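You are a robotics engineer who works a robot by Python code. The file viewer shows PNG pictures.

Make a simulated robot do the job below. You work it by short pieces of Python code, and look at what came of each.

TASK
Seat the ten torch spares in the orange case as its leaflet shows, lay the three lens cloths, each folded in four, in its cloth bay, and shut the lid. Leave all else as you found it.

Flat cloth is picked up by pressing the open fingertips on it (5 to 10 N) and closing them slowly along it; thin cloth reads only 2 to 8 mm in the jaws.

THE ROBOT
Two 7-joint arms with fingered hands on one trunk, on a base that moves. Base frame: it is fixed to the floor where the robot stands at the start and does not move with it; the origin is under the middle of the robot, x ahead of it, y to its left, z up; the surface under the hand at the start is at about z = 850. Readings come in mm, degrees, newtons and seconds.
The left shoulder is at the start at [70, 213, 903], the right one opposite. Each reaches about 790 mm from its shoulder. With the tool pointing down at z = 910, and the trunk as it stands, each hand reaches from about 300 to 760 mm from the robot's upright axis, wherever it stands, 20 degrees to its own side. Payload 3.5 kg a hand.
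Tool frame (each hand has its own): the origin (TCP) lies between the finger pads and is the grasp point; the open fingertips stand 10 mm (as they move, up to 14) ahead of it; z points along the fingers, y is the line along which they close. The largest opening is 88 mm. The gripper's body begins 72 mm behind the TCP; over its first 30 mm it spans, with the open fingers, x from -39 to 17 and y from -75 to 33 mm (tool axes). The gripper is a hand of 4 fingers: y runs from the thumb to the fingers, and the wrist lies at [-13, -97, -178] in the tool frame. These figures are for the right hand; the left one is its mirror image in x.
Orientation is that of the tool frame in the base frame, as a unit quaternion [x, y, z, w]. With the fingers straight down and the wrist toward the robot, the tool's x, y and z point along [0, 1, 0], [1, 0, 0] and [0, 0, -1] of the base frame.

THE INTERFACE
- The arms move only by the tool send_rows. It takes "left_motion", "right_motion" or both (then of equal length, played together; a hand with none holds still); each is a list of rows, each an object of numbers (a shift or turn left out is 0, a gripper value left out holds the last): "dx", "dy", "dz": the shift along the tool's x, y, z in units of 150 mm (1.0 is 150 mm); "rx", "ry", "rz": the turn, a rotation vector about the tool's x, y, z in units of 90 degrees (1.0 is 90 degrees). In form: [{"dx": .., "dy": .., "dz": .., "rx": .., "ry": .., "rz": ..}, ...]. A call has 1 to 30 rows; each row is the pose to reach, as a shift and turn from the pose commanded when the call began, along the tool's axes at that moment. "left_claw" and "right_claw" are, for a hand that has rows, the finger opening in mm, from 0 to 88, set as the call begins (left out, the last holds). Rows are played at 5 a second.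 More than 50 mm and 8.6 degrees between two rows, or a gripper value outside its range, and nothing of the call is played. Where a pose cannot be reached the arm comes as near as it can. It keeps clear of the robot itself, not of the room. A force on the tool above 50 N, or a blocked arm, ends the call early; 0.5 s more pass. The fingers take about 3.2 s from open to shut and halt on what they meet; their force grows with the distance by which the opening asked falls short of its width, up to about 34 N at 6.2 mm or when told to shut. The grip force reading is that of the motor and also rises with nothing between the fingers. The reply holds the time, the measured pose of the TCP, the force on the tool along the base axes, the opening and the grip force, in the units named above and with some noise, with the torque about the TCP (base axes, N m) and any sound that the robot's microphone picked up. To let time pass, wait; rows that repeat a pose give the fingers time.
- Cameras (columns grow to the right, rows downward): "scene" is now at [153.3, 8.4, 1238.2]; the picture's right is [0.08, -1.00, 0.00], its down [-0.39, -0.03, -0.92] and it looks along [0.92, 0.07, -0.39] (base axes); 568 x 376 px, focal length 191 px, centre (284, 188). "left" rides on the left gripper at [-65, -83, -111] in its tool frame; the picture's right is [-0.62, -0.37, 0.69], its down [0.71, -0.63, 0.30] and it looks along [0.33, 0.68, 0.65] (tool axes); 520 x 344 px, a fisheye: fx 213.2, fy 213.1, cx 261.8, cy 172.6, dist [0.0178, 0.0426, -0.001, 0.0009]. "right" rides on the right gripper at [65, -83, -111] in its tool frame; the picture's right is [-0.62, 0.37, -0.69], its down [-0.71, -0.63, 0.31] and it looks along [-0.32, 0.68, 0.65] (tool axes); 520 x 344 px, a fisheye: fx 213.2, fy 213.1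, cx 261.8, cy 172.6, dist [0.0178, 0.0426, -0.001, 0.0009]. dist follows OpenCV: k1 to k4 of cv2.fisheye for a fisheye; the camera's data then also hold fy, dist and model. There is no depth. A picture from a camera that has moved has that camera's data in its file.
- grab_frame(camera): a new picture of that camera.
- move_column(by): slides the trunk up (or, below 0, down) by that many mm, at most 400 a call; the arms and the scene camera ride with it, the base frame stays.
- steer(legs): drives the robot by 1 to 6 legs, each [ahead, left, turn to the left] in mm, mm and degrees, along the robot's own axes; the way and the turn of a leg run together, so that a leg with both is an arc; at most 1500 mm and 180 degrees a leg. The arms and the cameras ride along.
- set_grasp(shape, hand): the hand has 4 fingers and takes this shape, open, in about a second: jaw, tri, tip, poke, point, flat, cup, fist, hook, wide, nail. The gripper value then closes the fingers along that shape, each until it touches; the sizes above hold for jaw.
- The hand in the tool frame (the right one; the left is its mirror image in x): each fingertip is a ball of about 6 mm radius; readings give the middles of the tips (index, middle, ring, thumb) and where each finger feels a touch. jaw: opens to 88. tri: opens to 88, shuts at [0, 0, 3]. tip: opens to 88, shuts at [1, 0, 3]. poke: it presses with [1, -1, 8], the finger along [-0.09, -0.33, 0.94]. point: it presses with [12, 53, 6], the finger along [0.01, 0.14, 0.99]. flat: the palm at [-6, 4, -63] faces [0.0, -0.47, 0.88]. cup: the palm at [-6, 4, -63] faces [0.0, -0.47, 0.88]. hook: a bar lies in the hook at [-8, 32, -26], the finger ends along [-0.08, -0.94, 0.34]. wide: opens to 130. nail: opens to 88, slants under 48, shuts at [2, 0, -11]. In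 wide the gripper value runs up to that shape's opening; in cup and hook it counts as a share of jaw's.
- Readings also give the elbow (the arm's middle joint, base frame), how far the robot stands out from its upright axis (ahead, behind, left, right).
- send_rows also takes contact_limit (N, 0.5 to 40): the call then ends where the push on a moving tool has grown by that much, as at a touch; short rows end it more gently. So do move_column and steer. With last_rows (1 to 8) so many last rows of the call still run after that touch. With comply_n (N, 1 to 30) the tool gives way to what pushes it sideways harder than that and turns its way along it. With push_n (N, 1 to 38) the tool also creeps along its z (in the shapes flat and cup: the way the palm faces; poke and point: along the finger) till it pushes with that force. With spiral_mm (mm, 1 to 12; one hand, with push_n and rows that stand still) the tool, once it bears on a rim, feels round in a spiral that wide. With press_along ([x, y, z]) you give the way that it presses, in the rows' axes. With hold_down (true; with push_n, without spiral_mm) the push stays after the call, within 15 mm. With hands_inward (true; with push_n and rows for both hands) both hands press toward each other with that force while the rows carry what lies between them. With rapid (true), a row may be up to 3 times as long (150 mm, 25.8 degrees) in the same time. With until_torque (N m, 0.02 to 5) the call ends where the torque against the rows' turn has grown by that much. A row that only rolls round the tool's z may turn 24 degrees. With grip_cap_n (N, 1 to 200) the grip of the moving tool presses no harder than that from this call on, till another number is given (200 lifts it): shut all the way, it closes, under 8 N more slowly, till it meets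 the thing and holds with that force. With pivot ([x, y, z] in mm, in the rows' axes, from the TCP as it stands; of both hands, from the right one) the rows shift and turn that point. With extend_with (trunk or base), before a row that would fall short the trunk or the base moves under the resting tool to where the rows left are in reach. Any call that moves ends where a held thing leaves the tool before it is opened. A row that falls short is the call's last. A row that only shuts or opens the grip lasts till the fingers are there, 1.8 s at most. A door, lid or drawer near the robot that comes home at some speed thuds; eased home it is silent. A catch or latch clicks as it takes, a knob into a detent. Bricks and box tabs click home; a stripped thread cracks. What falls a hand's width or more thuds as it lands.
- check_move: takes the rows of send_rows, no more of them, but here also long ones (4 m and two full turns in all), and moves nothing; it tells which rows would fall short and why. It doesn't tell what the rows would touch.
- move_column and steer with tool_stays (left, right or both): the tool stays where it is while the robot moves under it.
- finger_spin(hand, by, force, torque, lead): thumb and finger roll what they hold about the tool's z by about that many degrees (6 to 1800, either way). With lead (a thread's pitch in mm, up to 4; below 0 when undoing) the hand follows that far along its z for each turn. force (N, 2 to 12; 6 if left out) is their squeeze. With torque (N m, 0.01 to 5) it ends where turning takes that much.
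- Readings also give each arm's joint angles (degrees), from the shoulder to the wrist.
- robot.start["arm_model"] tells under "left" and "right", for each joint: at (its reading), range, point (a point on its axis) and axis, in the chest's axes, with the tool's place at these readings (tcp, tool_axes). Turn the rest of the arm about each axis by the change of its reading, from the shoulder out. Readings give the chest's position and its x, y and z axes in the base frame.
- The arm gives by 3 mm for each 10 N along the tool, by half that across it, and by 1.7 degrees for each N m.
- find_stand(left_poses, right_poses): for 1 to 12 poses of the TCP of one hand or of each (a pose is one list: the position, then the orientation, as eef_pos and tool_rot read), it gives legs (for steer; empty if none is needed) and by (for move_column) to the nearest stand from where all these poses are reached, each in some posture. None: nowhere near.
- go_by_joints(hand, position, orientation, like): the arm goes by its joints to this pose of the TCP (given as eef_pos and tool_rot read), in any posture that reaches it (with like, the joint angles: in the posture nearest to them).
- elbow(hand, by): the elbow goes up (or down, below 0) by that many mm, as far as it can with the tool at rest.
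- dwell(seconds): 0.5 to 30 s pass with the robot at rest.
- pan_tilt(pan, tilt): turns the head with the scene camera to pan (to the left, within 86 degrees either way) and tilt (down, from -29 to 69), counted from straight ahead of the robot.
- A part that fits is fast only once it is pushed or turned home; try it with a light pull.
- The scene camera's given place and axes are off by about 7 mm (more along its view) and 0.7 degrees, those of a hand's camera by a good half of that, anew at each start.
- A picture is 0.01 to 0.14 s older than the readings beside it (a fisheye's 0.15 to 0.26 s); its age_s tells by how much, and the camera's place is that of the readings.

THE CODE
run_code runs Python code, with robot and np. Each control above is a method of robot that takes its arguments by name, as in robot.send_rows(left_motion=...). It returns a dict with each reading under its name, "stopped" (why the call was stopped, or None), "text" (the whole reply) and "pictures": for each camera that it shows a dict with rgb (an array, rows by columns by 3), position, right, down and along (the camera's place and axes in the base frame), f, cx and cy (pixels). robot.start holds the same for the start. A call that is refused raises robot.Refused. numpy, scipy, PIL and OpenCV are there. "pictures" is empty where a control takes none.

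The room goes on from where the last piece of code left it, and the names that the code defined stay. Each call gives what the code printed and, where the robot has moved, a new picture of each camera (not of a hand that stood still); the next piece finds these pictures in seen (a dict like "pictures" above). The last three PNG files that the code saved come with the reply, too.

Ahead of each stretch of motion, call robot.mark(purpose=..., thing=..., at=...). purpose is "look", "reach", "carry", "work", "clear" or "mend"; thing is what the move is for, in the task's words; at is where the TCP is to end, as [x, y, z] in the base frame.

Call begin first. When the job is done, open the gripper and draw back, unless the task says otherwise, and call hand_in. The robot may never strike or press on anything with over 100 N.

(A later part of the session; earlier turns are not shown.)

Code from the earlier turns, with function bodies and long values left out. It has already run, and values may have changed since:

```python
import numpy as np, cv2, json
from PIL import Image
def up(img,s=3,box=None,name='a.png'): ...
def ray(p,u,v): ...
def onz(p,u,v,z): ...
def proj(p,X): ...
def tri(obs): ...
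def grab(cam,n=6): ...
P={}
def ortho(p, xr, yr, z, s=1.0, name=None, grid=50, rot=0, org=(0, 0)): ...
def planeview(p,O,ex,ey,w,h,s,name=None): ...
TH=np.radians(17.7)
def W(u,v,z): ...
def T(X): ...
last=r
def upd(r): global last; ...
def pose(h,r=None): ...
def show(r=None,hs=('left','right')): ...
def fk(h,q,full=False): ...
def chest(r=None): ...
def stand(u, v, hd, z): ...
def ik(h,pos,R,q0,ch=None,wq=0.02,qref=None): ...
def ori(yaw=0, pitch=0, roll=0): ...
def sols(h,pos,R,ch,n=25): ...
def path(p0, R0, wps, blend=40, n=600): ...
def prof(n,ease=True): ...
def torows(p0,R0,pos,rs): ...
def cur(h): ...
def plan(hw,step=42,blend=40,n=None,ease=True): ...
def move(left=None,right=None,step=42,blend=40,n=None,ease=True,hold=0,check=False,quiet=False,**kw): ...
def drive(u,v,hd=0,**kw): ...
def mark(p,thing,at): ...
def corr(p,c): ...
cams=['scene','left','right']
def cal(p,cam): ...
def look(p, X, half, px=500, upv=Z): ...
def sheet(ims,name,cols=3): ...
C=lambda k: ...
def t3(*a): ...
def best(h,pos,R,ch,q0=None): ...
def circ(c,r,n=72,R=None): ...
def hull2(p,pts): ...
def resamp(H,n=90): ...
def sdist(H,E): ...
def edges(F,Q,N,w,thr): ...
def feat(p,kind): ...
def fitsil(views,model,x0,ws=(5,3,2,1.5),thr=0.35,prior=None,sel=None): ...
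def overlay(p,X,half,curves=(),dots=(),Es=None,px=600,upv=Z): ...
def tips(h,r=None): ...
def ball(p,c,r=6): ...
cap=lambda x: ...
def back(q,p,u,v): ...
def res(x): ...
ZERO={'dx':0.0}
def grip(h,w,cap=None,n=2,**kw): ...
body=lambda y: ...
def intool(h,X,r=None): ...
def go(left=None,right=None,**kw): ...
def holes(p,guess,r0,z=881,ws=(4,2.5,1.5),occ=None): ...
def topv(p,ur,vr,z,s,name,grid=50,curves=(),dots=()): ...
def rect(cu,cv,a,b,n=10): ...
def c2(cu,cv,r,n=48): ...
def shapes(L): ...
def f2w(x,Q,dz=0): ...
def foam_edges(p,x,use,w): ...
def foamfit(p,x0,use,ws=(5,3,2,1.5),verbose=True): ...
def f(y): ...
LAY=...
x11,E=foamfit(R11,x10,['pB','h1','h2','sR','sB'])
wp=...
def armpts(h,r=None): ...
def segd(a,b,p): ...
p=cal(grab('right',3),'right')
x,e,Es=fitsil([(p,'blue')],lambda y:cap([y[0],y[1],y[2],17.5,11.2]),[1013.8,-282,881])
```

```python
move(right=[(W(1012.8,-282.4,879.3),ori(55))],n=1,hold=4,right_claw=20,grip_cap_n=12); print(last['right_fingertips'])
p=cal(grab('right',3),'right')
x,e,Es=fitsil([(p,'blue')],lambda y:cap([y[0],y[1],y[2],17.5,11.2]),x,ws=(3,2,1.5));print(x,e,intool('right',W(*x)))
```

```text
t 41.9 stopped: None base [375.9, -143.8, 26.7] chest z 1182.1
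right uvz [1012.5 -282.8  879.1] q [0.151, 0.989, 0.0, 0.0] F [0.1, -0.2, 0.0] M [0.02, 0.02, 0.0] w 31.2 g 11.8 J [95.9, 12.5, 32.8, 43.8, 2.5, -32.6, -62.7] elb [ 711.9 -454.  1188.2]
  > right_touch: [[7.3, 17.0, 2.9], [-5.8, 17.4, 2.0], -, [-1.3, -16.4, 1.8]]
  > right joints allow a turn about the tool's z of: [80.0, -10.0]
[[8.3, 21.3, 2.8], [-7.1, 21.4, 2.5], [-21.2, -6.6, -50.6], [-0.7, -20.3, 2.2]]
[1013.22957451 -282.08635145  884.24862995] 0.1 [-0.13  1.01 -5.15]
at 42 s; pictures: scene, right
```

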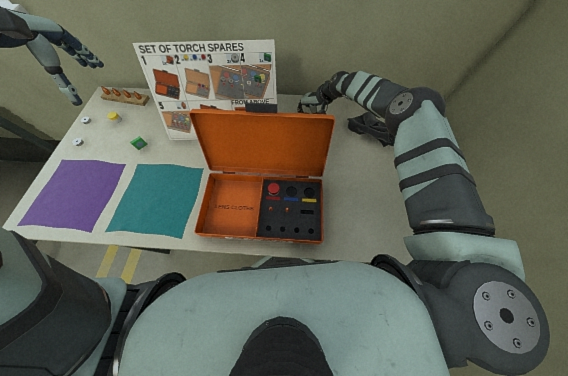

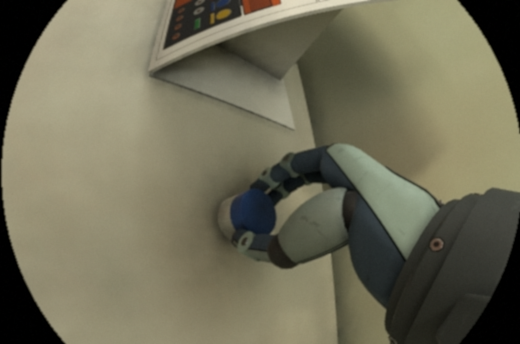

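```python
mark('carry','blue torch spare',W(684,-244,895))
wp=[(W(1010,-288,930),ori(55)),(W(975,-355,955),ori(50)),(W(940,-410,962),ori(48)),(W(850,-435,962),ori(50)),(W(728,-420,950),ori(62)),(W(694,-350,948),ori(68)),(W(684,-275,944),ori(58)),(W(684,-244,928),ori(52))]
go(right=wp)
def potcheck(h,col,use,x0,off):
    p=cal(grab(h,5),h); xx,E=foamfit(p,x0,use)
    tp=T(pose(h)[0])
    x,e,Es=fitsil([(p,col)],lambda y:cap([y[0],y[1],y[2],17.5,11.2]),[tp[0],tp[1],tp[2]+4.7],ws=(3,2,1.5))
    print('pot',x.round(1),e,intool(h,W(*x)),'pocket',T(f2w(xx,[0,off])[0]),'tcp',tp)
    topv(p,(540,735),(-340,-140),xx[2],5,'a.png',grid=20,curves=[f2w(xx,s) for s in shapes(LAY).values()]+[circ(W(x[0],x[1],x[2]-30),17.5)])
    return p,xx,x
p,xf,x=potcheck('right','blue',['pB','pY','h1','h2','h3','sR','sB','sY','slot'],x11,0)
```

```text
t 46.2 stopped: None base [375.9, -143.8, 26.7] chest z 1183.1
right uvz [ 684.7 -243.4  928.5] q [0.174, 0.985, 0.001, -0.001] F [0.0, -0.1, -0.4] M [0.01, 0.0, -0.01] w 30.5 g 11.4 J [130.5, 18.2, 35.0, 138.9, 15.6, 29.8, -37.1] elb [ 656.9 -491.  1350. ]
  > right_touch: [[7.1, 16.8, 2.8], [-5.2, 17.0, 2.4], -, [0.2, -17.0, 1.8]]
  > right joints allow a turn about the tool's z of: [40.0, -150.0]
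foam [ 6.8549e+02 -2.4379e+02  8.8090e+02  3.7000e-01  2.2000e-01 -5.3000e-01] med 0.08 {'pB': 35, 'pY': 60, 'h1': 60, 'h2': 60, 'h3': 60, 'sR': 60, 'sB': 60, 'sY': 60, 'slot': 60}
pot [ 685.2 -243.   932.8] 0.07 [-0.12  0.66 -4.35] pocket [ 685.5 -243.8  881.1] tcp [ 684.7 -243.4  928.5]
at 46 s; pictures: scene, right, a.png
```

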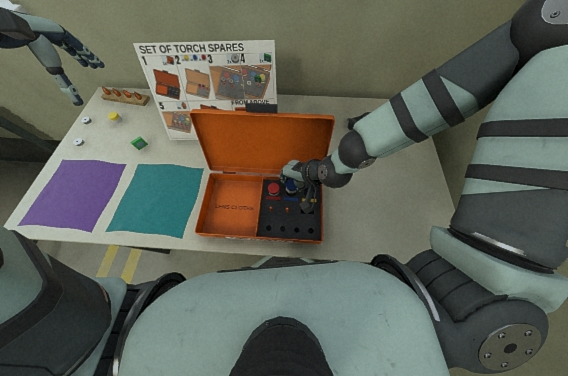

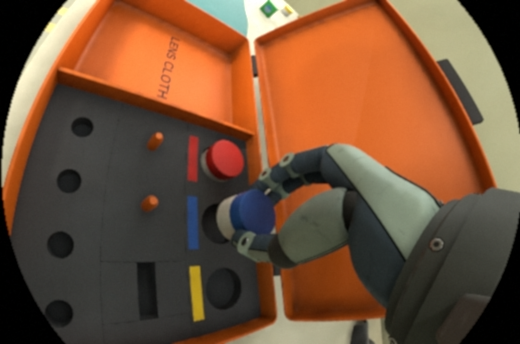

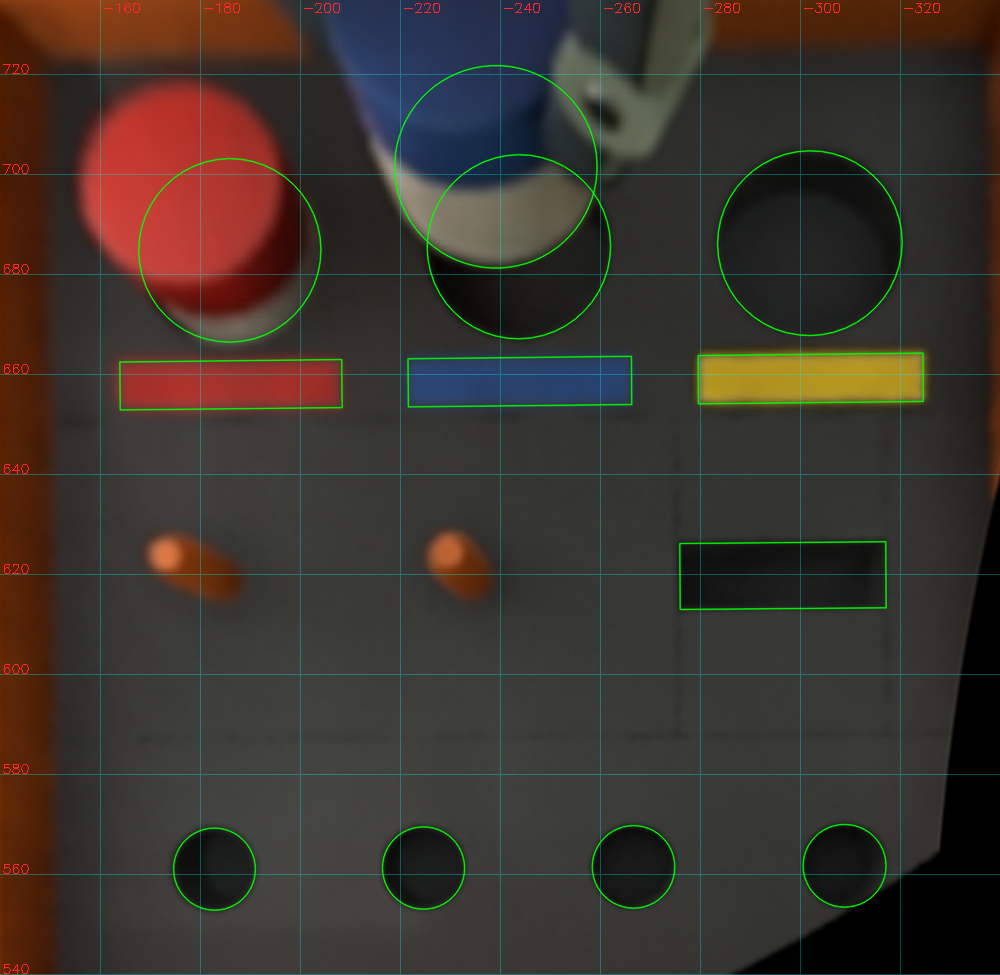

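```python
go(right=[(W(684.8,-244.1,914),ori(52)),(W(684.8,-244.1,890),ori(52))],step=5,blend=3,contact_limit=7)
```

```text
t 49.0 stopped: stopped in row 10 (right hand): the force on the tool changed by as much as was asked; the commanded pose now lies on the row's line, as far along as the tool got base [375.9, -143.8, 26.7] chest z 1183.0
right uvz [ 684.8 -244.3  894.6] q [0.178, 0.984, -0.003, 0.001] F [-0.2, -0.3, 2.3] M [0.02, -0.01, -0.01] w 29.8 g 12.1 J [123.3, 16.7, 33.1, 136.4, 13.3, 34.8, -40.8] elb [ 675.8 -480.1 1321.1]
  > right_touch: [[8.2, 16.6, 3.2], [-6.3, 16.7, 3.4], -, [-0.2, -16.4, 3.3]]
  > right joints allow a turn about the tool's z of: [10.0, -150.0]
  > stopped in row 10 (right hand): the force on the tool changed by as much as was asked; the commanded pose now lies on the row's line, as far along as the tool got
at 49 s; pictures: scene, right
```

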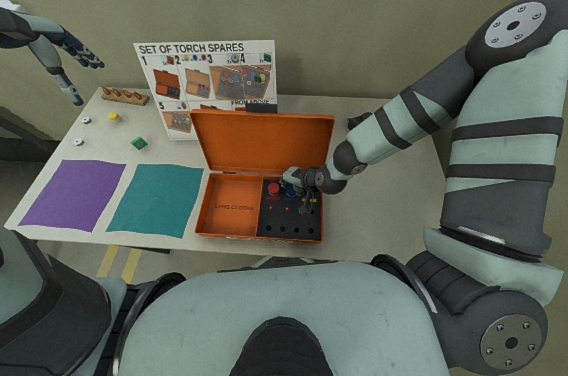

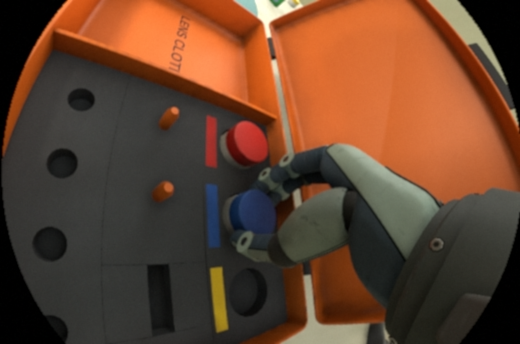

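```python
mark('work','blue torch spare',W(684.8,-244.3,893))
r=upd(robot.send_rows(right_motion=[dict(ZERO)]*3,push_n=10)); show(r,('right',))
mark('clear','blue torch spare',W(700,-220,985))
r=upd(robot.send_rows(right_motion=[{'dz':-3/150},{'dz':-4/150},{'dz':-5/150}],right_claw=41))
go(right=[(W(684.5,-244.5,925),ori(52)),(W(695,-200,985),ori(45))],step=35,blend=20)
P['13scene']=grab('scene',4)
print('reach tests')
for st_ in ((300,375,20),(290,380,22)):
    ch=stand(*st_,1183)
    print(st_,best('right',W(966,492,877),ori(35),ch),best('left',W(841,589,860),ori(0),ch))
ch=stand(300,300,0,1183); print(best('right',W(841,337,882),ori(35),ch),best('left',W(948,613,860),ori(10),ch))
for st_ in ((270,-120,0),(260,-80,0),(260,-50,-10)):
    ch=stand(*st_,1183)
    print(st_,best('right',W(685,-302,895),ori(45),ch),best('right',W(619,-296,900),ori(0),ch),best('left',W(618,-183,890),ori(-45),ch),best('left',W(618,-233,890),ori(-45),ch),best('left',W(560,-309,900),ori(-60),ch))
```

```text
t 49.7 stopped: None base [375.9, -143.8, 26.7] chest z 1183.2
right uvz [ 684.5 -244.   893.7] q [0.178, 0.984, -0.001, 0.001] F [0.1, -0.4, 8.8] M [0.03, 0.02, -0.01] w 29.8 g 11.7 J [122.9, 17.0, 32.9, 136.2, 12.9, 35.1, -41.3] elb [ 677.5 -481.8 1318.9]
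  > right_touch: [[7.4, 16.6, 3.0], [-5.6, 17.3, 2.3], -, [-0.1, -17.7, 3.3]]
  > right joints allow a turn about the tool's z of: [10.0, -150.0]
t 52.3 stopped: None base [375.9, -143.8, 26.7] chest z 1183.2
right uvz [ 695.6 -200.4  985.2] q [0.237, 0.972, 0.0, -0.003] F [0.1, -0.2, -0.2] M [0.03, 0.02, 0.01] w 40.8 g 0.0 J [142.1, 8.4, 43.7, 134.8, 23.8, 18.9, -12.7] elb [ 614.1 -443.7 1402.9]
  > right joints allow a turn about the tool's z of: [40.0, -160.0]
reach tests
(300, 375, 20) (array([106.,   5.,  23.,  65.,  11.,  -6., -25.]), 0.0, array([ 714.3,  284.2, 1239.8])) (array([116., -23.,   1.,  84.,  -6.,   7.,   6.]), 0.0, array([ 571.7,  576.6, 1276. ]))
(290, 380, 22) (array([106.,   8.,  22.,  65.,  10.,  -6., -26.]), 0.0, array([ 712.1,  287.8, 1240.6])) (array([114., -23.,   5.,  78.,  -3.,   4.,   3.]), 0.0, array([ 557.5,  590.3, 1266.4]))
(array([115.,  -5.,  32.,  89.,  12.,   8., -27.]), 0.0, array([ 643.7,  126.7, 1283.3])) (array([107.,   2., -20.,  70., -13.,   0.,  13.]), 0.0, array([ 657. ,  530.7, 1245. ]))
(270, -120, 0) (array([132.,  37.,   8., 128.,  -5.,  12., -72.]), 0.0, array([ 533.6, -506.8, 1322.7])) (array([131.,   4.,  16., 144.,  25.,  46.,  15.]), 21.6, array([ 578.1, -347.1, 1356. ])) (array([135., -23.,  34., 126.,   5.,  32.,  -8.]), 0.0, array([ 541.5,  -38. , 1354.7])) (array([130., -23.,  44., 118.,  18.,  26.,  -4.]), 0.0, array([ 552.7,  -41.6, 1337.3])) (array([120., -23.,  60., 111.,  30.,  23., -19.]), 0.0, array([ 570.7,  -46.1, 1303.5]))
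(260, -80, 0) (array([135.,  39.,   1., 124.,  -8.,   5., -76.]), 0.0, array([ 509.8, -479.7, 1324.7])) (array([133.,  26.,  11., 144.,  20.,  46., -10.]), 14.2, array([ 543.4, -416.6, 1345. ])) (array([131., -23.,  40., 118.,  13.,  26.,  -6.]), 0.0, array([ 5.4030e+02, -3.0000e-01,  1.3416e+03])) (array([124., -23.,  50., 109.,  26.,  22.,  -7.]), 0.0, array([ 556.3,   -3.4, 1314.4])) (array([109., -23.,  67., 100.,  40.,  21., -29.]), 0.0, array([ 578.5,   -7.6, 1256.5]))
(260, -50, -10) (array([128.,  31.,  10., 114.,  -9.,  -3., -75.]), 0.0, array([ 480.3, -454.5, 1318. ])) (array([132.,  24.,  16., 139.,  16.,  40., -19.]), 0.0, array([ 487.8, -419.7, 1346.8])) (array([133., -23.,  37., 121.,  16.,  28.,   5.]), 0.0, array([ 546.3,  -18.5, 1347.6])) (array([127., -23.,  45., 111.,  26.,  22.,   3.]), 0.0, array([ 559.6,  -23.6, 1325.6])) (array([116., -23.,  60., 101.,  36.,  19., -16.]), 0.0, array([ 577.5,  -31. , 1284.6]))
at 52 s; pictures: scene, right
```

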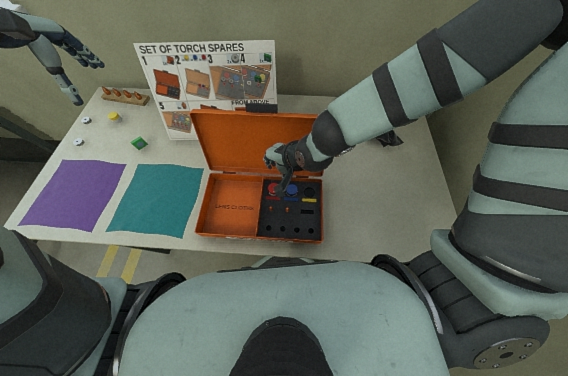

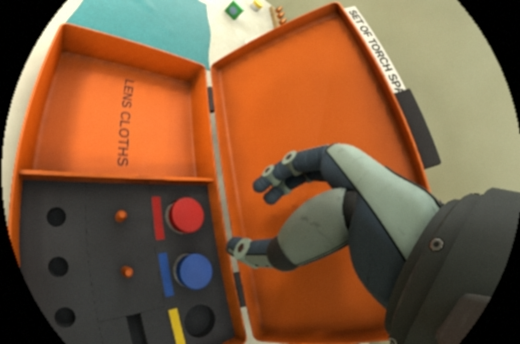

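```python
mark('reach','yellow torch spare',W(966,492,877))
drive(284,365,15); show()
upd(robot.set_grasp(shape='tri',hand='left'))
for c in cams: P['14'+c]=grab(c,5)
topv(C('14scene'),(480,1180),(0,700),851,1.6,'a.png')
up(P['14left']['rgb'],3,None,'l.png');up(P['14right']['rgb'],3,None,'r.png')
```

```text
stand [287.3 365. ] 14.6 stopped None
t 56.1 stopped: None base [162.7, 435.1, 32.3] chest z 1183.0
left uvz [ 651.4  786.  1218.8] q [0.482, 0.876, -0.002, -0.004] F [0.0, 0.0, 0.2] M [0.0, -0.01, -0.02] w 87.6 g 0.1 J [165.5, -15.2, -50.0, 107.8, -52.1, -27.4, 1.2] elb [ 401.   555.4 1460. ]
right uvz [659.7 450.6 985.4] q [0.186, 0.982, 0.001, -0.003] F [-0.1, 0.1, -0.1] M [-0.01, 0.0, -0.02] w 40.8 g 0.0 J [142.1, 8.4, 43.7, 134.9, 23.8, 19.0, -12.8] elb [ 603.8  201.8 1403.2]
at 57 s; pictures: scene, right, left, a.png, l.png, r.png
```

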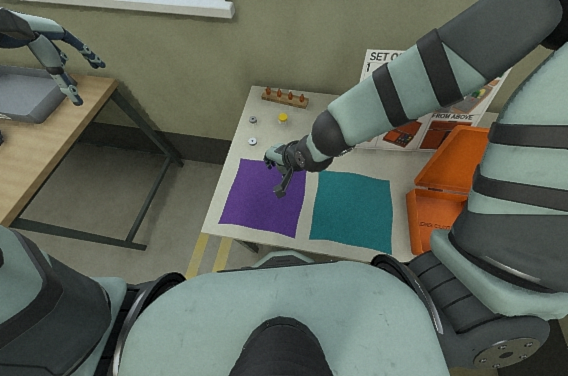

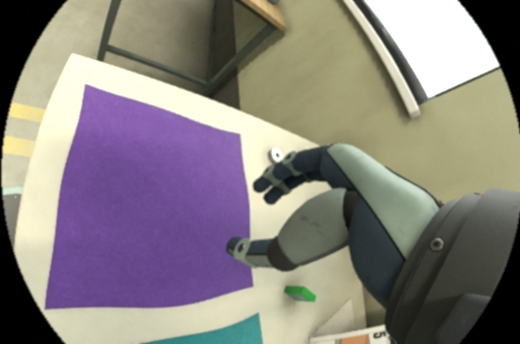

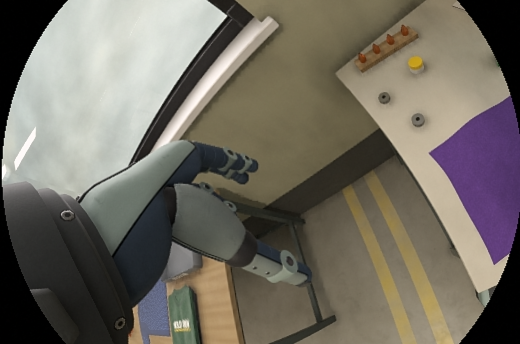

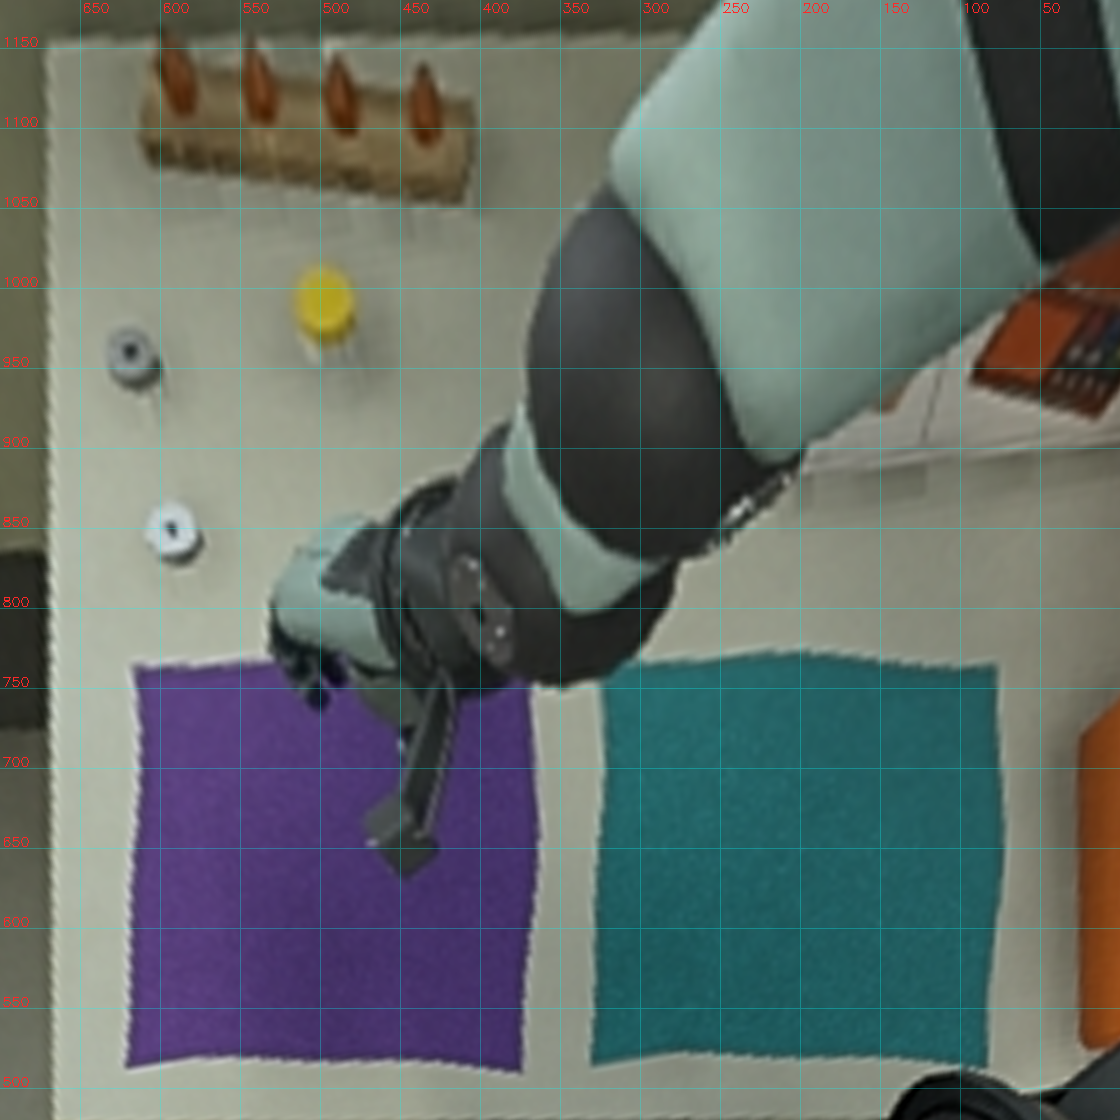

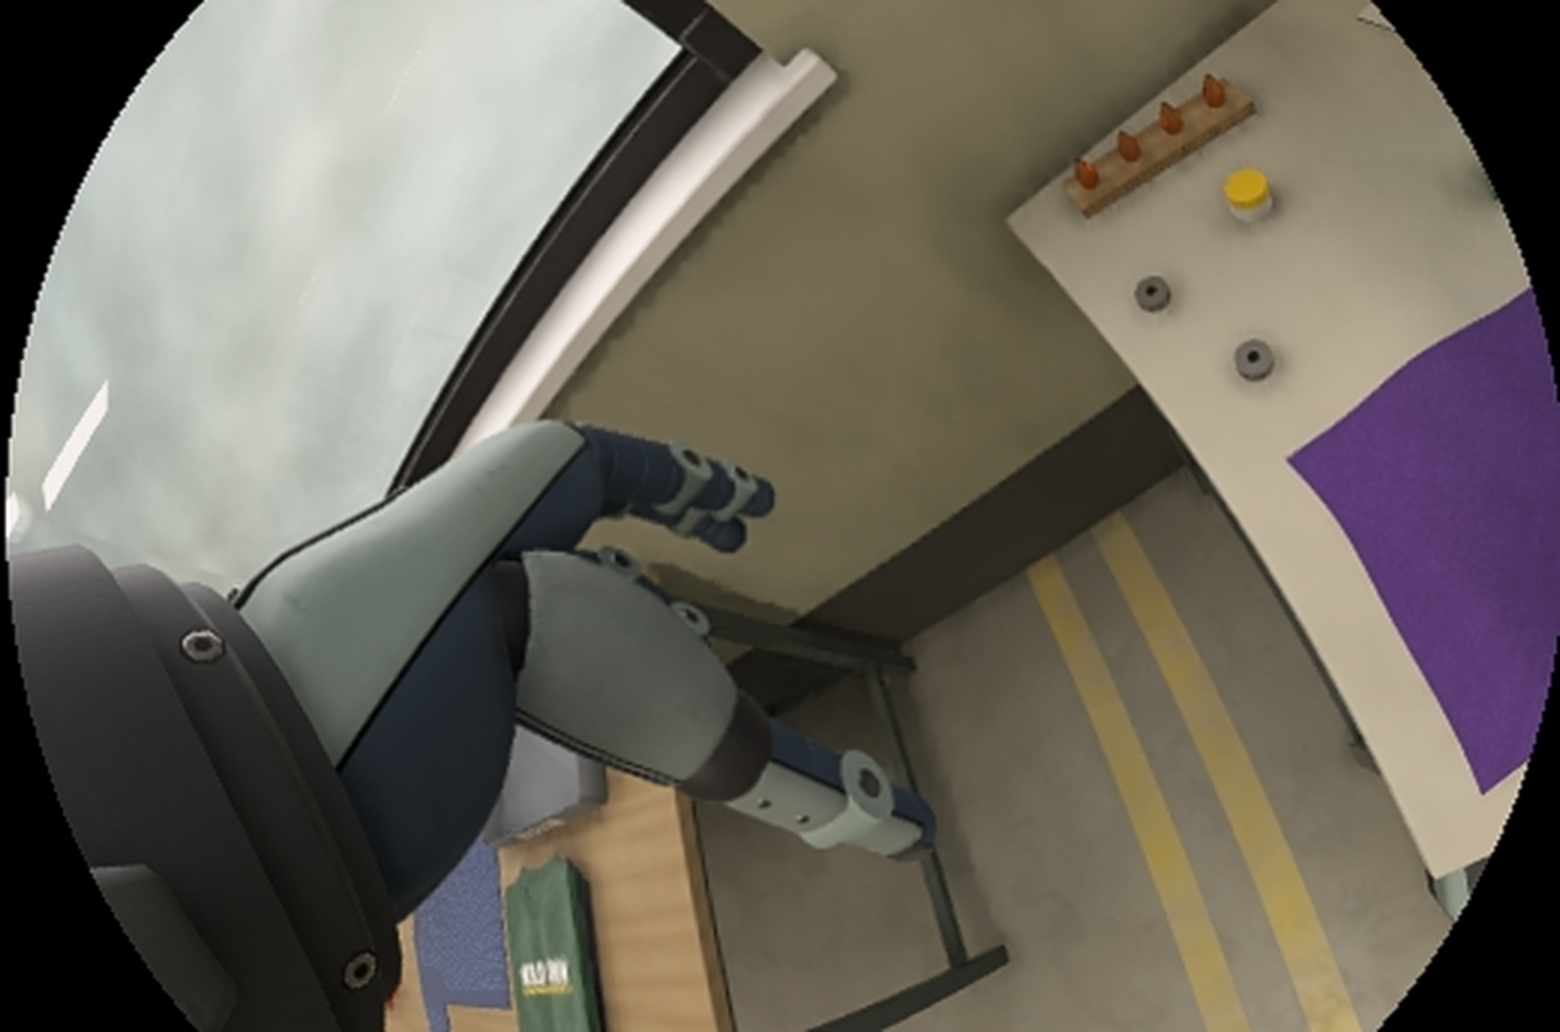

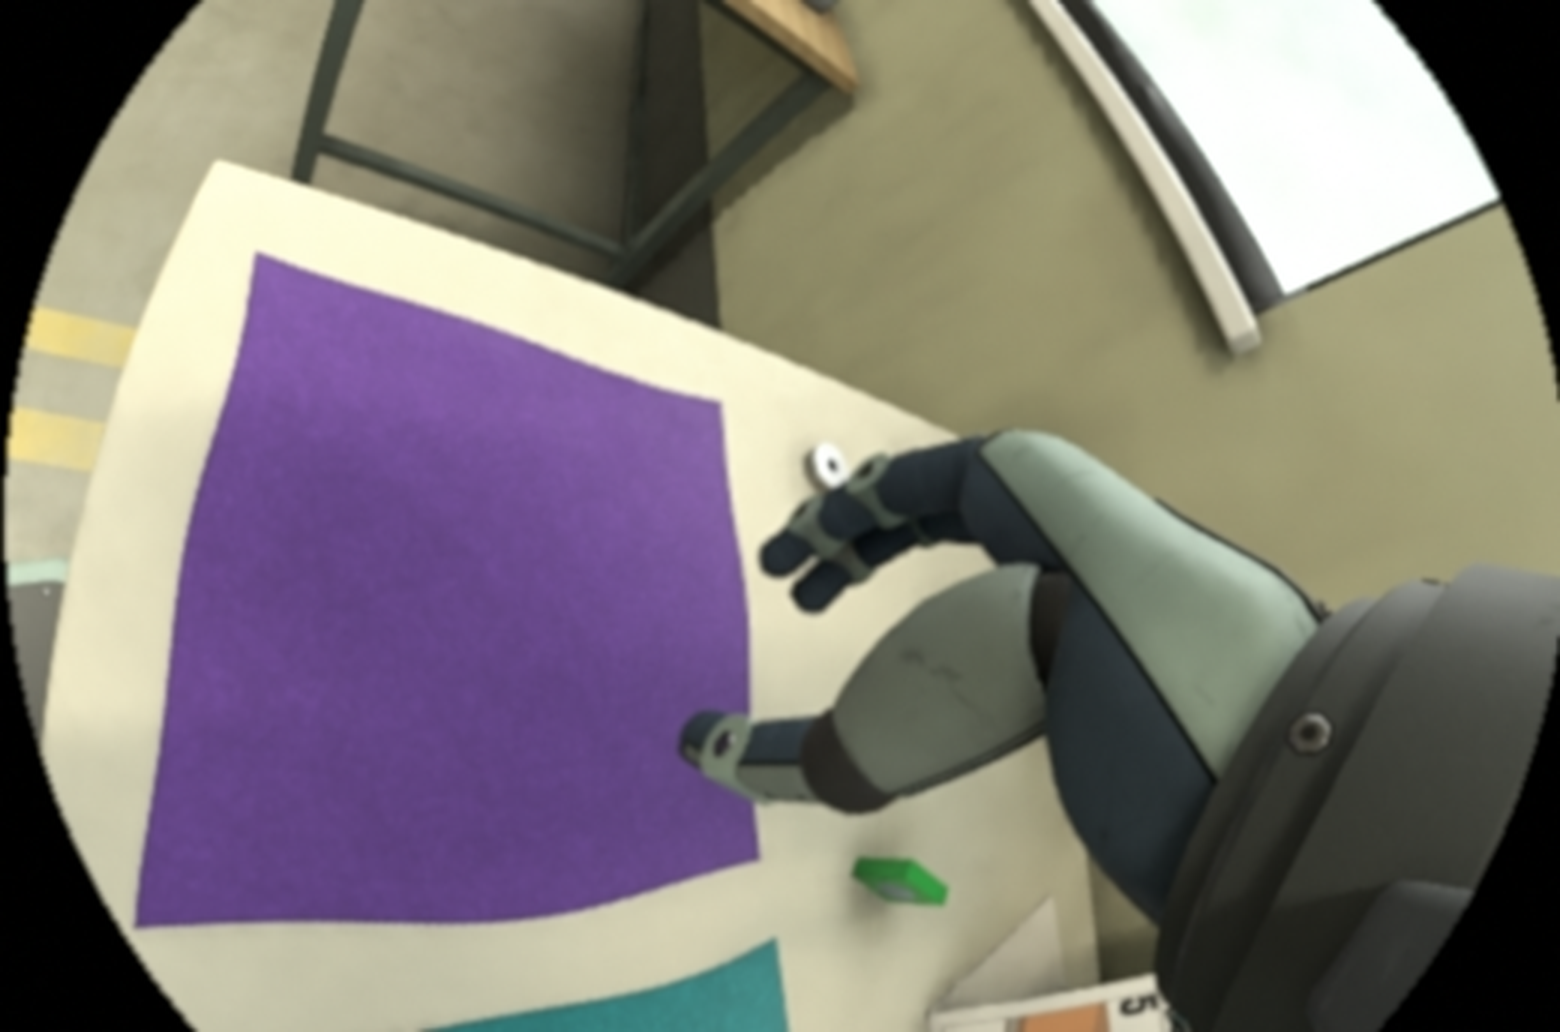

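```python
mark('reach','yellow torch spare and washer',W(960,488,935))
go(right=[(W(900,475,985),ori(38)),(W(960,488,935),ori(35))],left=[(W(790,660,1030),ori(-10)),(W(838,596,920),ori(-20))],right_claw=56,left_claw=52)
for c in cams: P['15'+c]=grab(c,5)
print(fitsil([(C('15right'),'yel')],lambda y:cap([y[0],y[1],y[2],17.5,11.2]),[967,493,881])[:2])
sheet([look(C('15left'),W(841,589,857),35,700),look(C('15right'),W(967,493,870),40,700)],'a.png',2)
```

```text
t 60.4 stopped: None base [162.7, 435.1, 32.3] chest z 1183.0
left uvz [836.4 595.2 920. ] q [0.721, 0.693, -0.002, -0.001] F [-0.2, 0.0, 0.3] M [-0.01, -0.02, 0.0] w 51.1 g 0.0 J [123.7, -11.0, -5.8, 88.5, -25.8, 0.6, -17.4] elb [ 561.   599.8 1320. ]
right uvz [959.7 486.6 934.8] q [0.318, 0.948, 0.002, 0.001] F [-0.2, -0.4, 0.0] M [0.05, -0.02, 0.0] w 54.7 g 0.0 J [109.3, -0.2, 30.4, 58.6, 17.6, -14.0, -29.3] elb [ 680.2  262.6 1257.1]
  > left joints allow a turn about the tool's z of: [70.0, -30.0]
  > right joints allow a turn about the tool's z of: [50.0, -40.0]
(array([964.66196933, 492.19786337, 882.95058962]), 0.03)
at 60 s; pictures: scene, right, left, a.png
```

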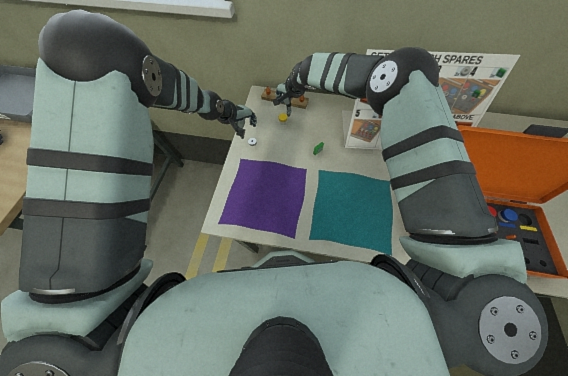

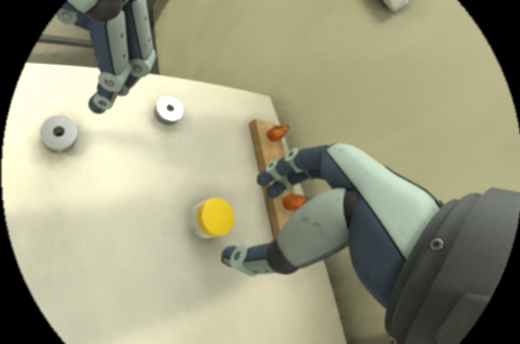

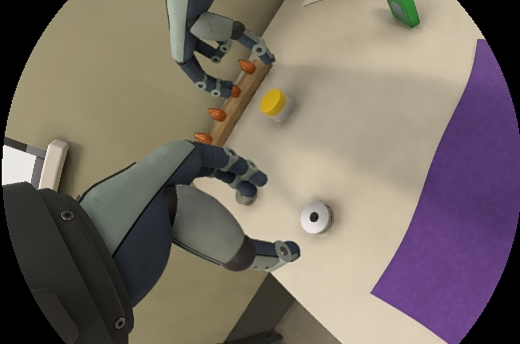

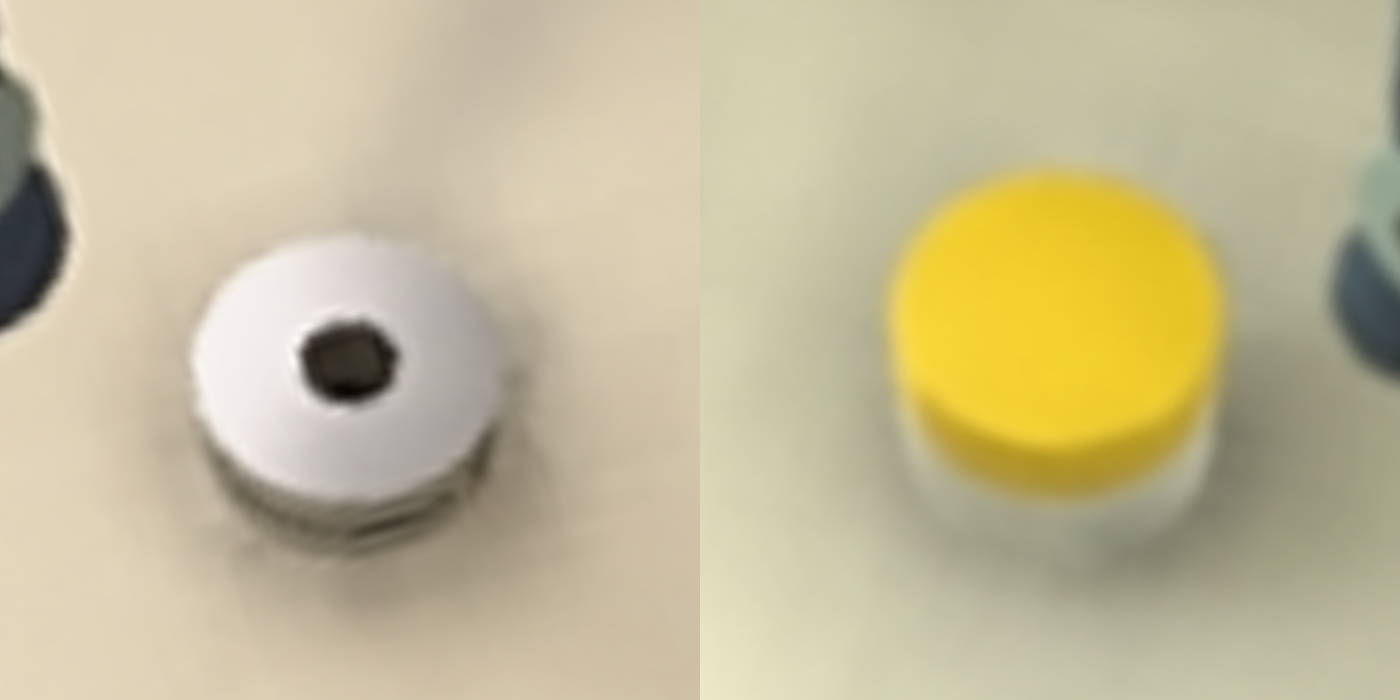

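```python
L15,R15=C('15left'),C('15right')
hole=lambda y:circ(W(y[0],y[1],y[2]),y[3])
g,e=tri([(L15,314,216.5),(R15,59,130)]);print(T(g),e)
x,e,Es=fitsil([(L15,'dark'),(R15,'dark')],hole,[*T(g),5],ws=(3,2,1.5));print(x,e)
w1,e,Es=fitsil([(L15,'dark')],lambda y:hole([y[0],y[1],861.5,y[2]]),[x[0],x[1],5],ws=(3,2,1.5));print(w1,e)
y,e,Es=fitsil([(R15,'dark')],lambda y:hole([y[0],y[1],861.5,y[2]]),[*T(onz(R15,170,107.5,861.5))[:2],5],ws=(3,2,1.5));print('w2',y,e)
Image.fromarray(overlay(L15,W(w1[0],w1[1],857),30,[circ(W(w1[0],w1[1],861.5),15.5),circ(W(w1[0],w1[1],851),15.5),circ(W(w1[0],w1[1],861.5),w1[2])],px=700)).save('a.png')
mark('reach','yellow torch spare and washer',W(964.7,492.2,878))
go(right=[(W(964.7,492.2,905),ori(35)),(W(964.7,492.2,878.3),ori(35))],left=[(W(w1[0],w1[1],890),ori(-20)),(W(w1[0],w1[1],864),ori(-20))],step=18,blend=12)
for c in ('left','right'): P['16'+c]=grab(c,4)
x=fitsil([(C('16right'),'yel')],lambda y:cap([y[0],y[1],y[2],17.5,11.2]),[964.7,492.2,883])[0];print(x,intool('right',W(*x)))
L16=C('16left');y,e,Es=fitsil([(L16,'dark'),(L15,'dark')],hole,[w1[0],w1[1],861.5,5],ws=(3,2,1.5));print(y,e)
y,e,Es=fitsil([(L16,'dark')],lambda y:hole([y[0],y[1],861.5,y[2]]),w1,ws=(3,2,1.5));print(y,e,last['left_fingertips'])
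Image.fromarray(overlay(L16,W(y[0],y[1],857),45,[circ(W(y[0],y[1],861.5),15.5),circ(W(y[0],y[1],851),15.5)]+[ball(L16,t) for t in tips('left')],px=800)).save('b.png')
```

```text
[839.5 589.9 860.7] [2.5, 2.5]
[840.12932201 593.25435827 856.61897885   4.75827517] 0.05
[837.29846174 588.85440354   4.03682436] 0.06
w2 [951.58081396 617.20043449   3.97226019] 0.07
t 61.9 stopped: None base [162.7, 435.1, 32.3] chest z 1183.0
left uvz [837.5 588.6 864.4] q [0.722, 0.692, 0.002, 0.0] F [0.0, 0.2, -0.1] M [-0.03, -0.01, -0.01] w 51.1 g 0.2 J [115.1, -11.5, -5.4, 84.7, -23.7, 5.7, -18.3] elb [ 578.3  601.7 1279.9]
right uvz [964.7 492.3 878.7] q [0.322, 0.947, -0.001, -0.002] F [0.0, -0.1, 0.2] M [0.0, 0.02, 0.01] w 54.7 g 0.1 J [99.8, -3.1, 28.5, 49.3, 15.4, -13.7, -29.5] elb [ 683.7  277.3 1207.9]
  > left joints allow a turn about the tool's z of: [70.0, -40.0]
  > right joints allow a turn about the tool's z of: [40.0, -30.0]
[965.84685947 493.36256358 883.80886146] [ 0.27  1.5  -5.11]
[837.41743853 588.1972684  860.64511299   4.73933719] 0.08
[836.64554545 587.96123651   4.71641232] 0.06 [[-6.9, 30.8, 2.8], [7.2, 32.0, 3.3], [20.6, -5.9, -46.6], [0.7, -31.9, 3.3]]
at 62 s; pictures: scene, right, left, a.png, b.png
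```

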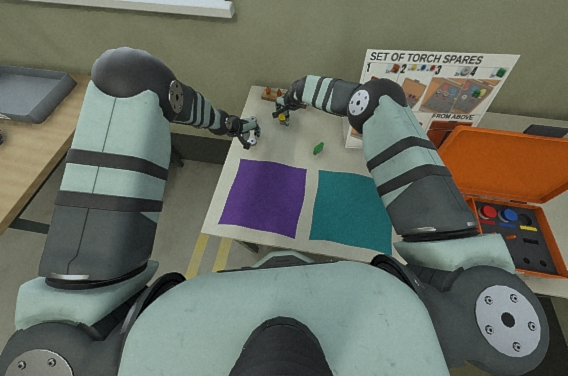

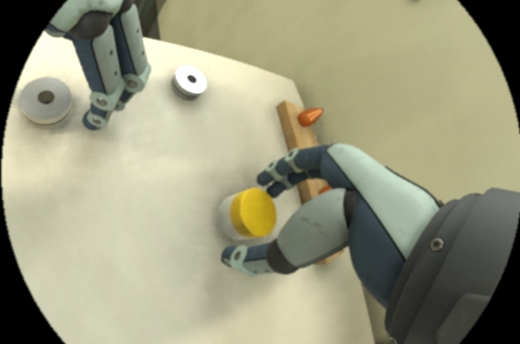

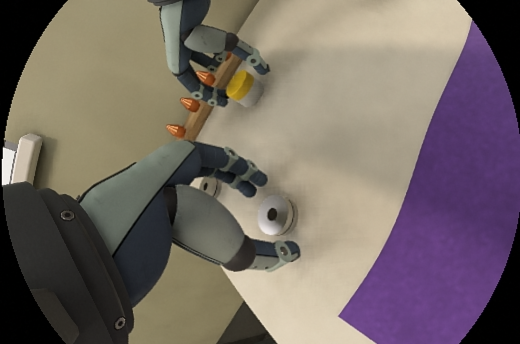

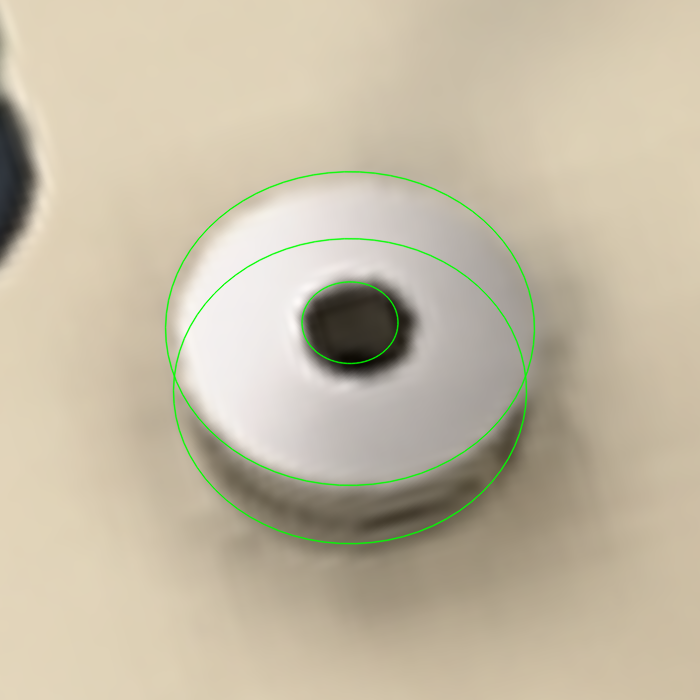

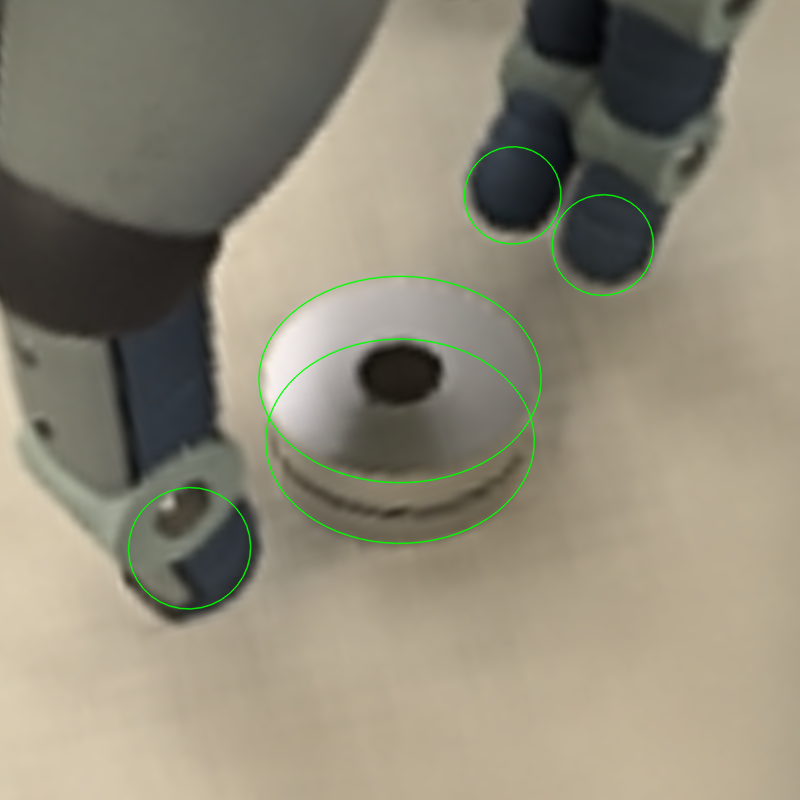

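```python
go(left=[(W(837.4,588.3,857.5),ori(-20))],step=2.5,ease=False,contact_limit=2)
r=upd(robot.send_rows(left_motion=[{'dz':-0.6/150}]*5,right_motion=[{'dy':1.2/150}]*5,left_claw=15,right_claw=20,grip_cap_n=12)); show(r)
print(r['left_fingertips'])
```

```text
t 63.3 stopped: stopped in row 3 (left hand): the force on the tool changed by as much as was asked; the commanded pose now lies on the row's line, as far along as the tool got base [162.7, 435.1, 32.3] chest z 1182.9
left uvz [837.7 588.4 858.7] q [0.722, 0.692, 0.001, 0.0] F [0.1, -0.1, 0.2] M [0.01, 0.0, 0.0] w 52.1 g 0.0 J [114.1, -11.5, -5.4, 84.0, -23.5, 5.9, -18.4] elb [ 579.6  602.3 1274.9]
  > left joints allow a turn about the tool's z of: [70.0, -50.0]
  > stopped in row 3 (left hand): the force on the tool changed by as much as was asked; the commanded pose now lies on the row's line, as far along as the tool got
t 64.8 stopped: None base [162.7, 435.1, 32.3] chest z 1182.9
left uvz [836.9 588.6 859.1] q [0.721, 0.693, 0.001, 0.0] F [-0.2, 0.1, -0.2] M [-0.01, -0.05, -0.01] w 23.5 g 12.0 J [114.3, -11.5, -5.4, 84.3, -23.5, 6.0, -18.4] elb [ 579.7  602.5 1276.1]
right uvz [965.3 493.3 878.5] q [0.322, 0.947, -0.001, -0.003] F [0.0, 0.1, 0.3] M [0.01, -0.02, -0.01] w 29.5 g 11.8 J [99.6, -3.3, 28.4, 48.7, 15.5, -14.0, -29.5] elb [ 683.   278.5 1207.1]
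  > left_touch: [[-4.9, 14.3, 2.8], [5.2, 14.0, 3.0], -, [-0.3, -14.2, 2.1]]
  > right_touch: [[5.9, 16.6, 3.3], [-6.7, 15.0, 2.5], -, [-0.2, -17.8, 1.2]]
  > left joints allow a turn about the tool's z of: [70.0, -50.0]
  > right joints allow a turn about the tool's z of: [40.0, -30.0]
[[-7.4, 17.3, 2.9], [7.2, 16.8, 2.9], [21.2, -5.8, -49.6], [0.9, -18.3, 2.0]]
at 65 s; pictures: scene, right, left
```

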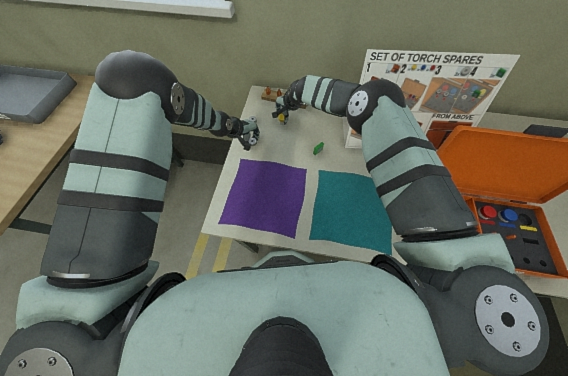

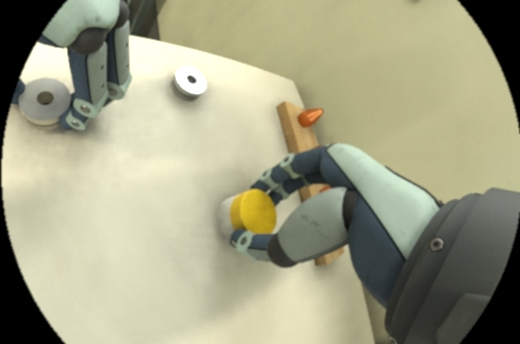

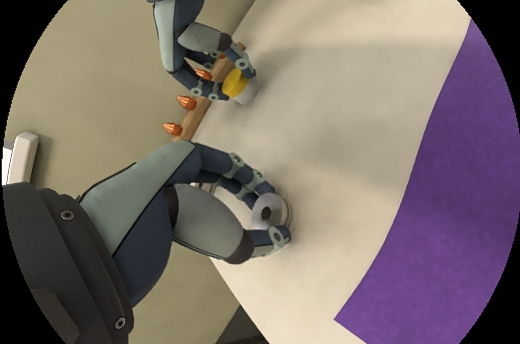

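```python
def rel(a,l,z):
    x,y,h=last['robot x, y, heading']; h=np.radians(h)
    return np.array([x+a*np.cos(h)-l*np.sin(h),y+a*np.sin(h)+l*np.cos(h),z])
def hd(): return last['robot x, y, heading'][2]-np.degrees(TH)
mark('carry','yellow torch spare and washer',W(685,-302,895))
go(right=[(W(960,490,935),ori(36)),(W(880,430,965),ori(45)),(rel(385,-175,965),ori(52+hd()))],left=[(W(835,589,915),ori(-20)),(W(780,592,960),ori(-20)),(rel(392,140,965),ori(-35+hd()))])
p=cal(grab('left',4),'left'); tp=T(pose('left')[0])
y,e,Es=fitsil([(p,'dark')],lambda y:hole([y[0],y[1],tp[2]+1.2,y[2]]),[tp[0],tp[1],4.7],ws=(3,2,1.5));print(y,e,intool('left',W(y[0],y[1],tp[2]+1.2)))
drive(258,-95,0); show()
```

```text
t 68.2 stopped: None base [162.7, 435.1, 32.3] chest z 1183.6
left uvz [632.5 598.3 966.2] q [0.722, 0.691, 0.0, 0.0] F [-0.2, -0.1, -0.7] M [-0.01, -0.03, 0.0] w 22.3 g 12.6 J [148.7, -5.8, -11.0, 140.3, -34.7, 19.1, -41.8] elb [ 476.3  608.1 1420. ]
right uvz [704.  293.2 965.3] q [0.051, 0.999, 0.0, -0.002] F [0.0, -0.3, -0.3] M [0.03, 0.01, -0.02] w 29.3 g 12.0 J [150.6, 40.3, 7.5, 136.5, 3.6, 2.2, -71.7] elb [ 587.    27.  1368.1]
  > left_touch: [[-5.8, 12.4, 3.0], [5.2, 13.1, 2.9], -, [-1.1, -14.2, 1.6]]
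  > right_touch: [[6.4, 16.2, 3.4], [-6.0, 15.4, 2.2], -, [-0.4, -18.3, 1.7]]
  > left joints allow a turn about the tool's z of: [140.0, -10.0]
  > right joints allow a turn about the tool's z of: [20.0, -140.0]
[633.4510103  598.13523592   4.77554944] 0.07 [ 0.15  0.91 -1.2 ]
stand [256.2 -95.4] 0.1 stopped None
t 71.6 stopped: None base [273.1, -13.0, 17.8] chest z 1183.3
left uvz [652.3  46.3 966.2] q [0.803, 0.595, -0.001, -0.001] F [-0.2, 0.2, -0.6] M [-0.03, -0.02, -0.01] w 22.6 g 11.8 J [148.6, -5.8, -10.9, 140.3, -34.7, 19.2, -41.8] elb [ 504.1   95.4 1420.1]
right uvz [ 645.5 -267.3  965. ] q [0.176, 0.984, 0.001, -0.003] F [0.1, -0.3, -0.4] M [0.04, 0.01, 0.0] w 29.3 g 11.7 J [150.6, 40.4, 7.4, 136.7, 3.6, 2.3, -71.8] elb [ 466.5 -495.2 1368. ]
  > left_touch: [[-4.9, 12.9, 2.7], [5.1, 12.8, 2.6], -, [-0.1, -15.0, 1.7]]
  > right_touch: [[5.6, 15.4, 2.7], [-5.7, 16.4, 2.4], -, [-0.4, -18.1, 1.2]]
at 72 s; pictures: scene, right, left
```

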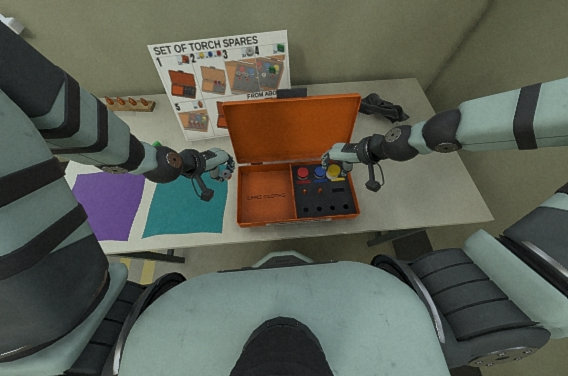

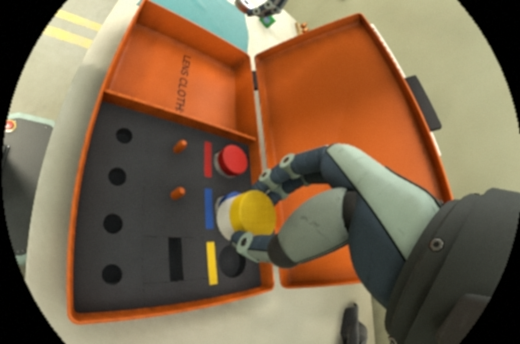

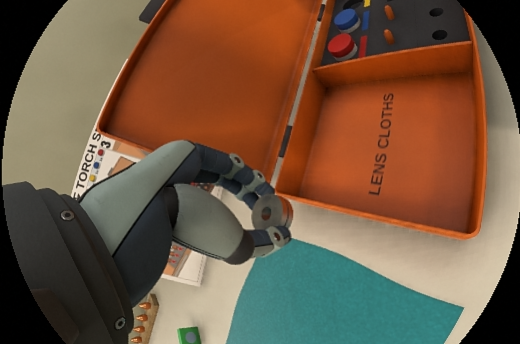

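```python
mark('carry','yellow torch spare',W(685,-302,895))
go(right=[(W(678,-297,950),ori(48)),(W(684,-302,927),ori(47))],step=28)
p,xf,x=potcheck('right','yel',['pY','h2','h3','h4','sR','sB','sY','slot'],xf,-58)
```

```text
t 72.6 stopped: None base [273.1, -13.1, 17.8] chest z 1183.6
right uvz [ 684.5 -301.4  926.7] q [0.219, 0.976, 0.001, 0.001] F [-0.1, 0.2, -0.3] M [-0.02, -0.01, -0.02] w 29.3 g 11.9 J [141.5, 42.7, 5.9, 127.3, 0.5, 3.0, -75.3] elb [ 488.7 -504.6 1337. ]
  > left_touch: [[-5.2, 13.0, 2.8], [4.9, 13.6, 3.3], -, [0.2, -15.0, 1.8]]
  > right_touch: [[6.1, 16.4, 3.0], [-6.2, 16.1, 3.5], -, [-0.2, -17.9, 1.4]]
  > right joints allow a turn about the tool's z of: [260.0, -150.0]
foam [ 6.8437e+02 -2.4481e+02  8.8038e+02  4.2000e-01  3.2000e-01 -3.9000e-01] med 0.08 {'pY': 37, 'h2': 60, 'h3': 60, 'h4': 60, 'sR': 60, 'sB': 60, 'sY': 60, 'slot': 60}
pot [ 684.9 -301.4  931.7] 0.11 [-0.29  0.3  -4.95] pocket [ 684.8 -302.8  881.1] tcp [ 684.5 -301.4  926.7]
at 73 s; pictures: scene, right, a.png
```

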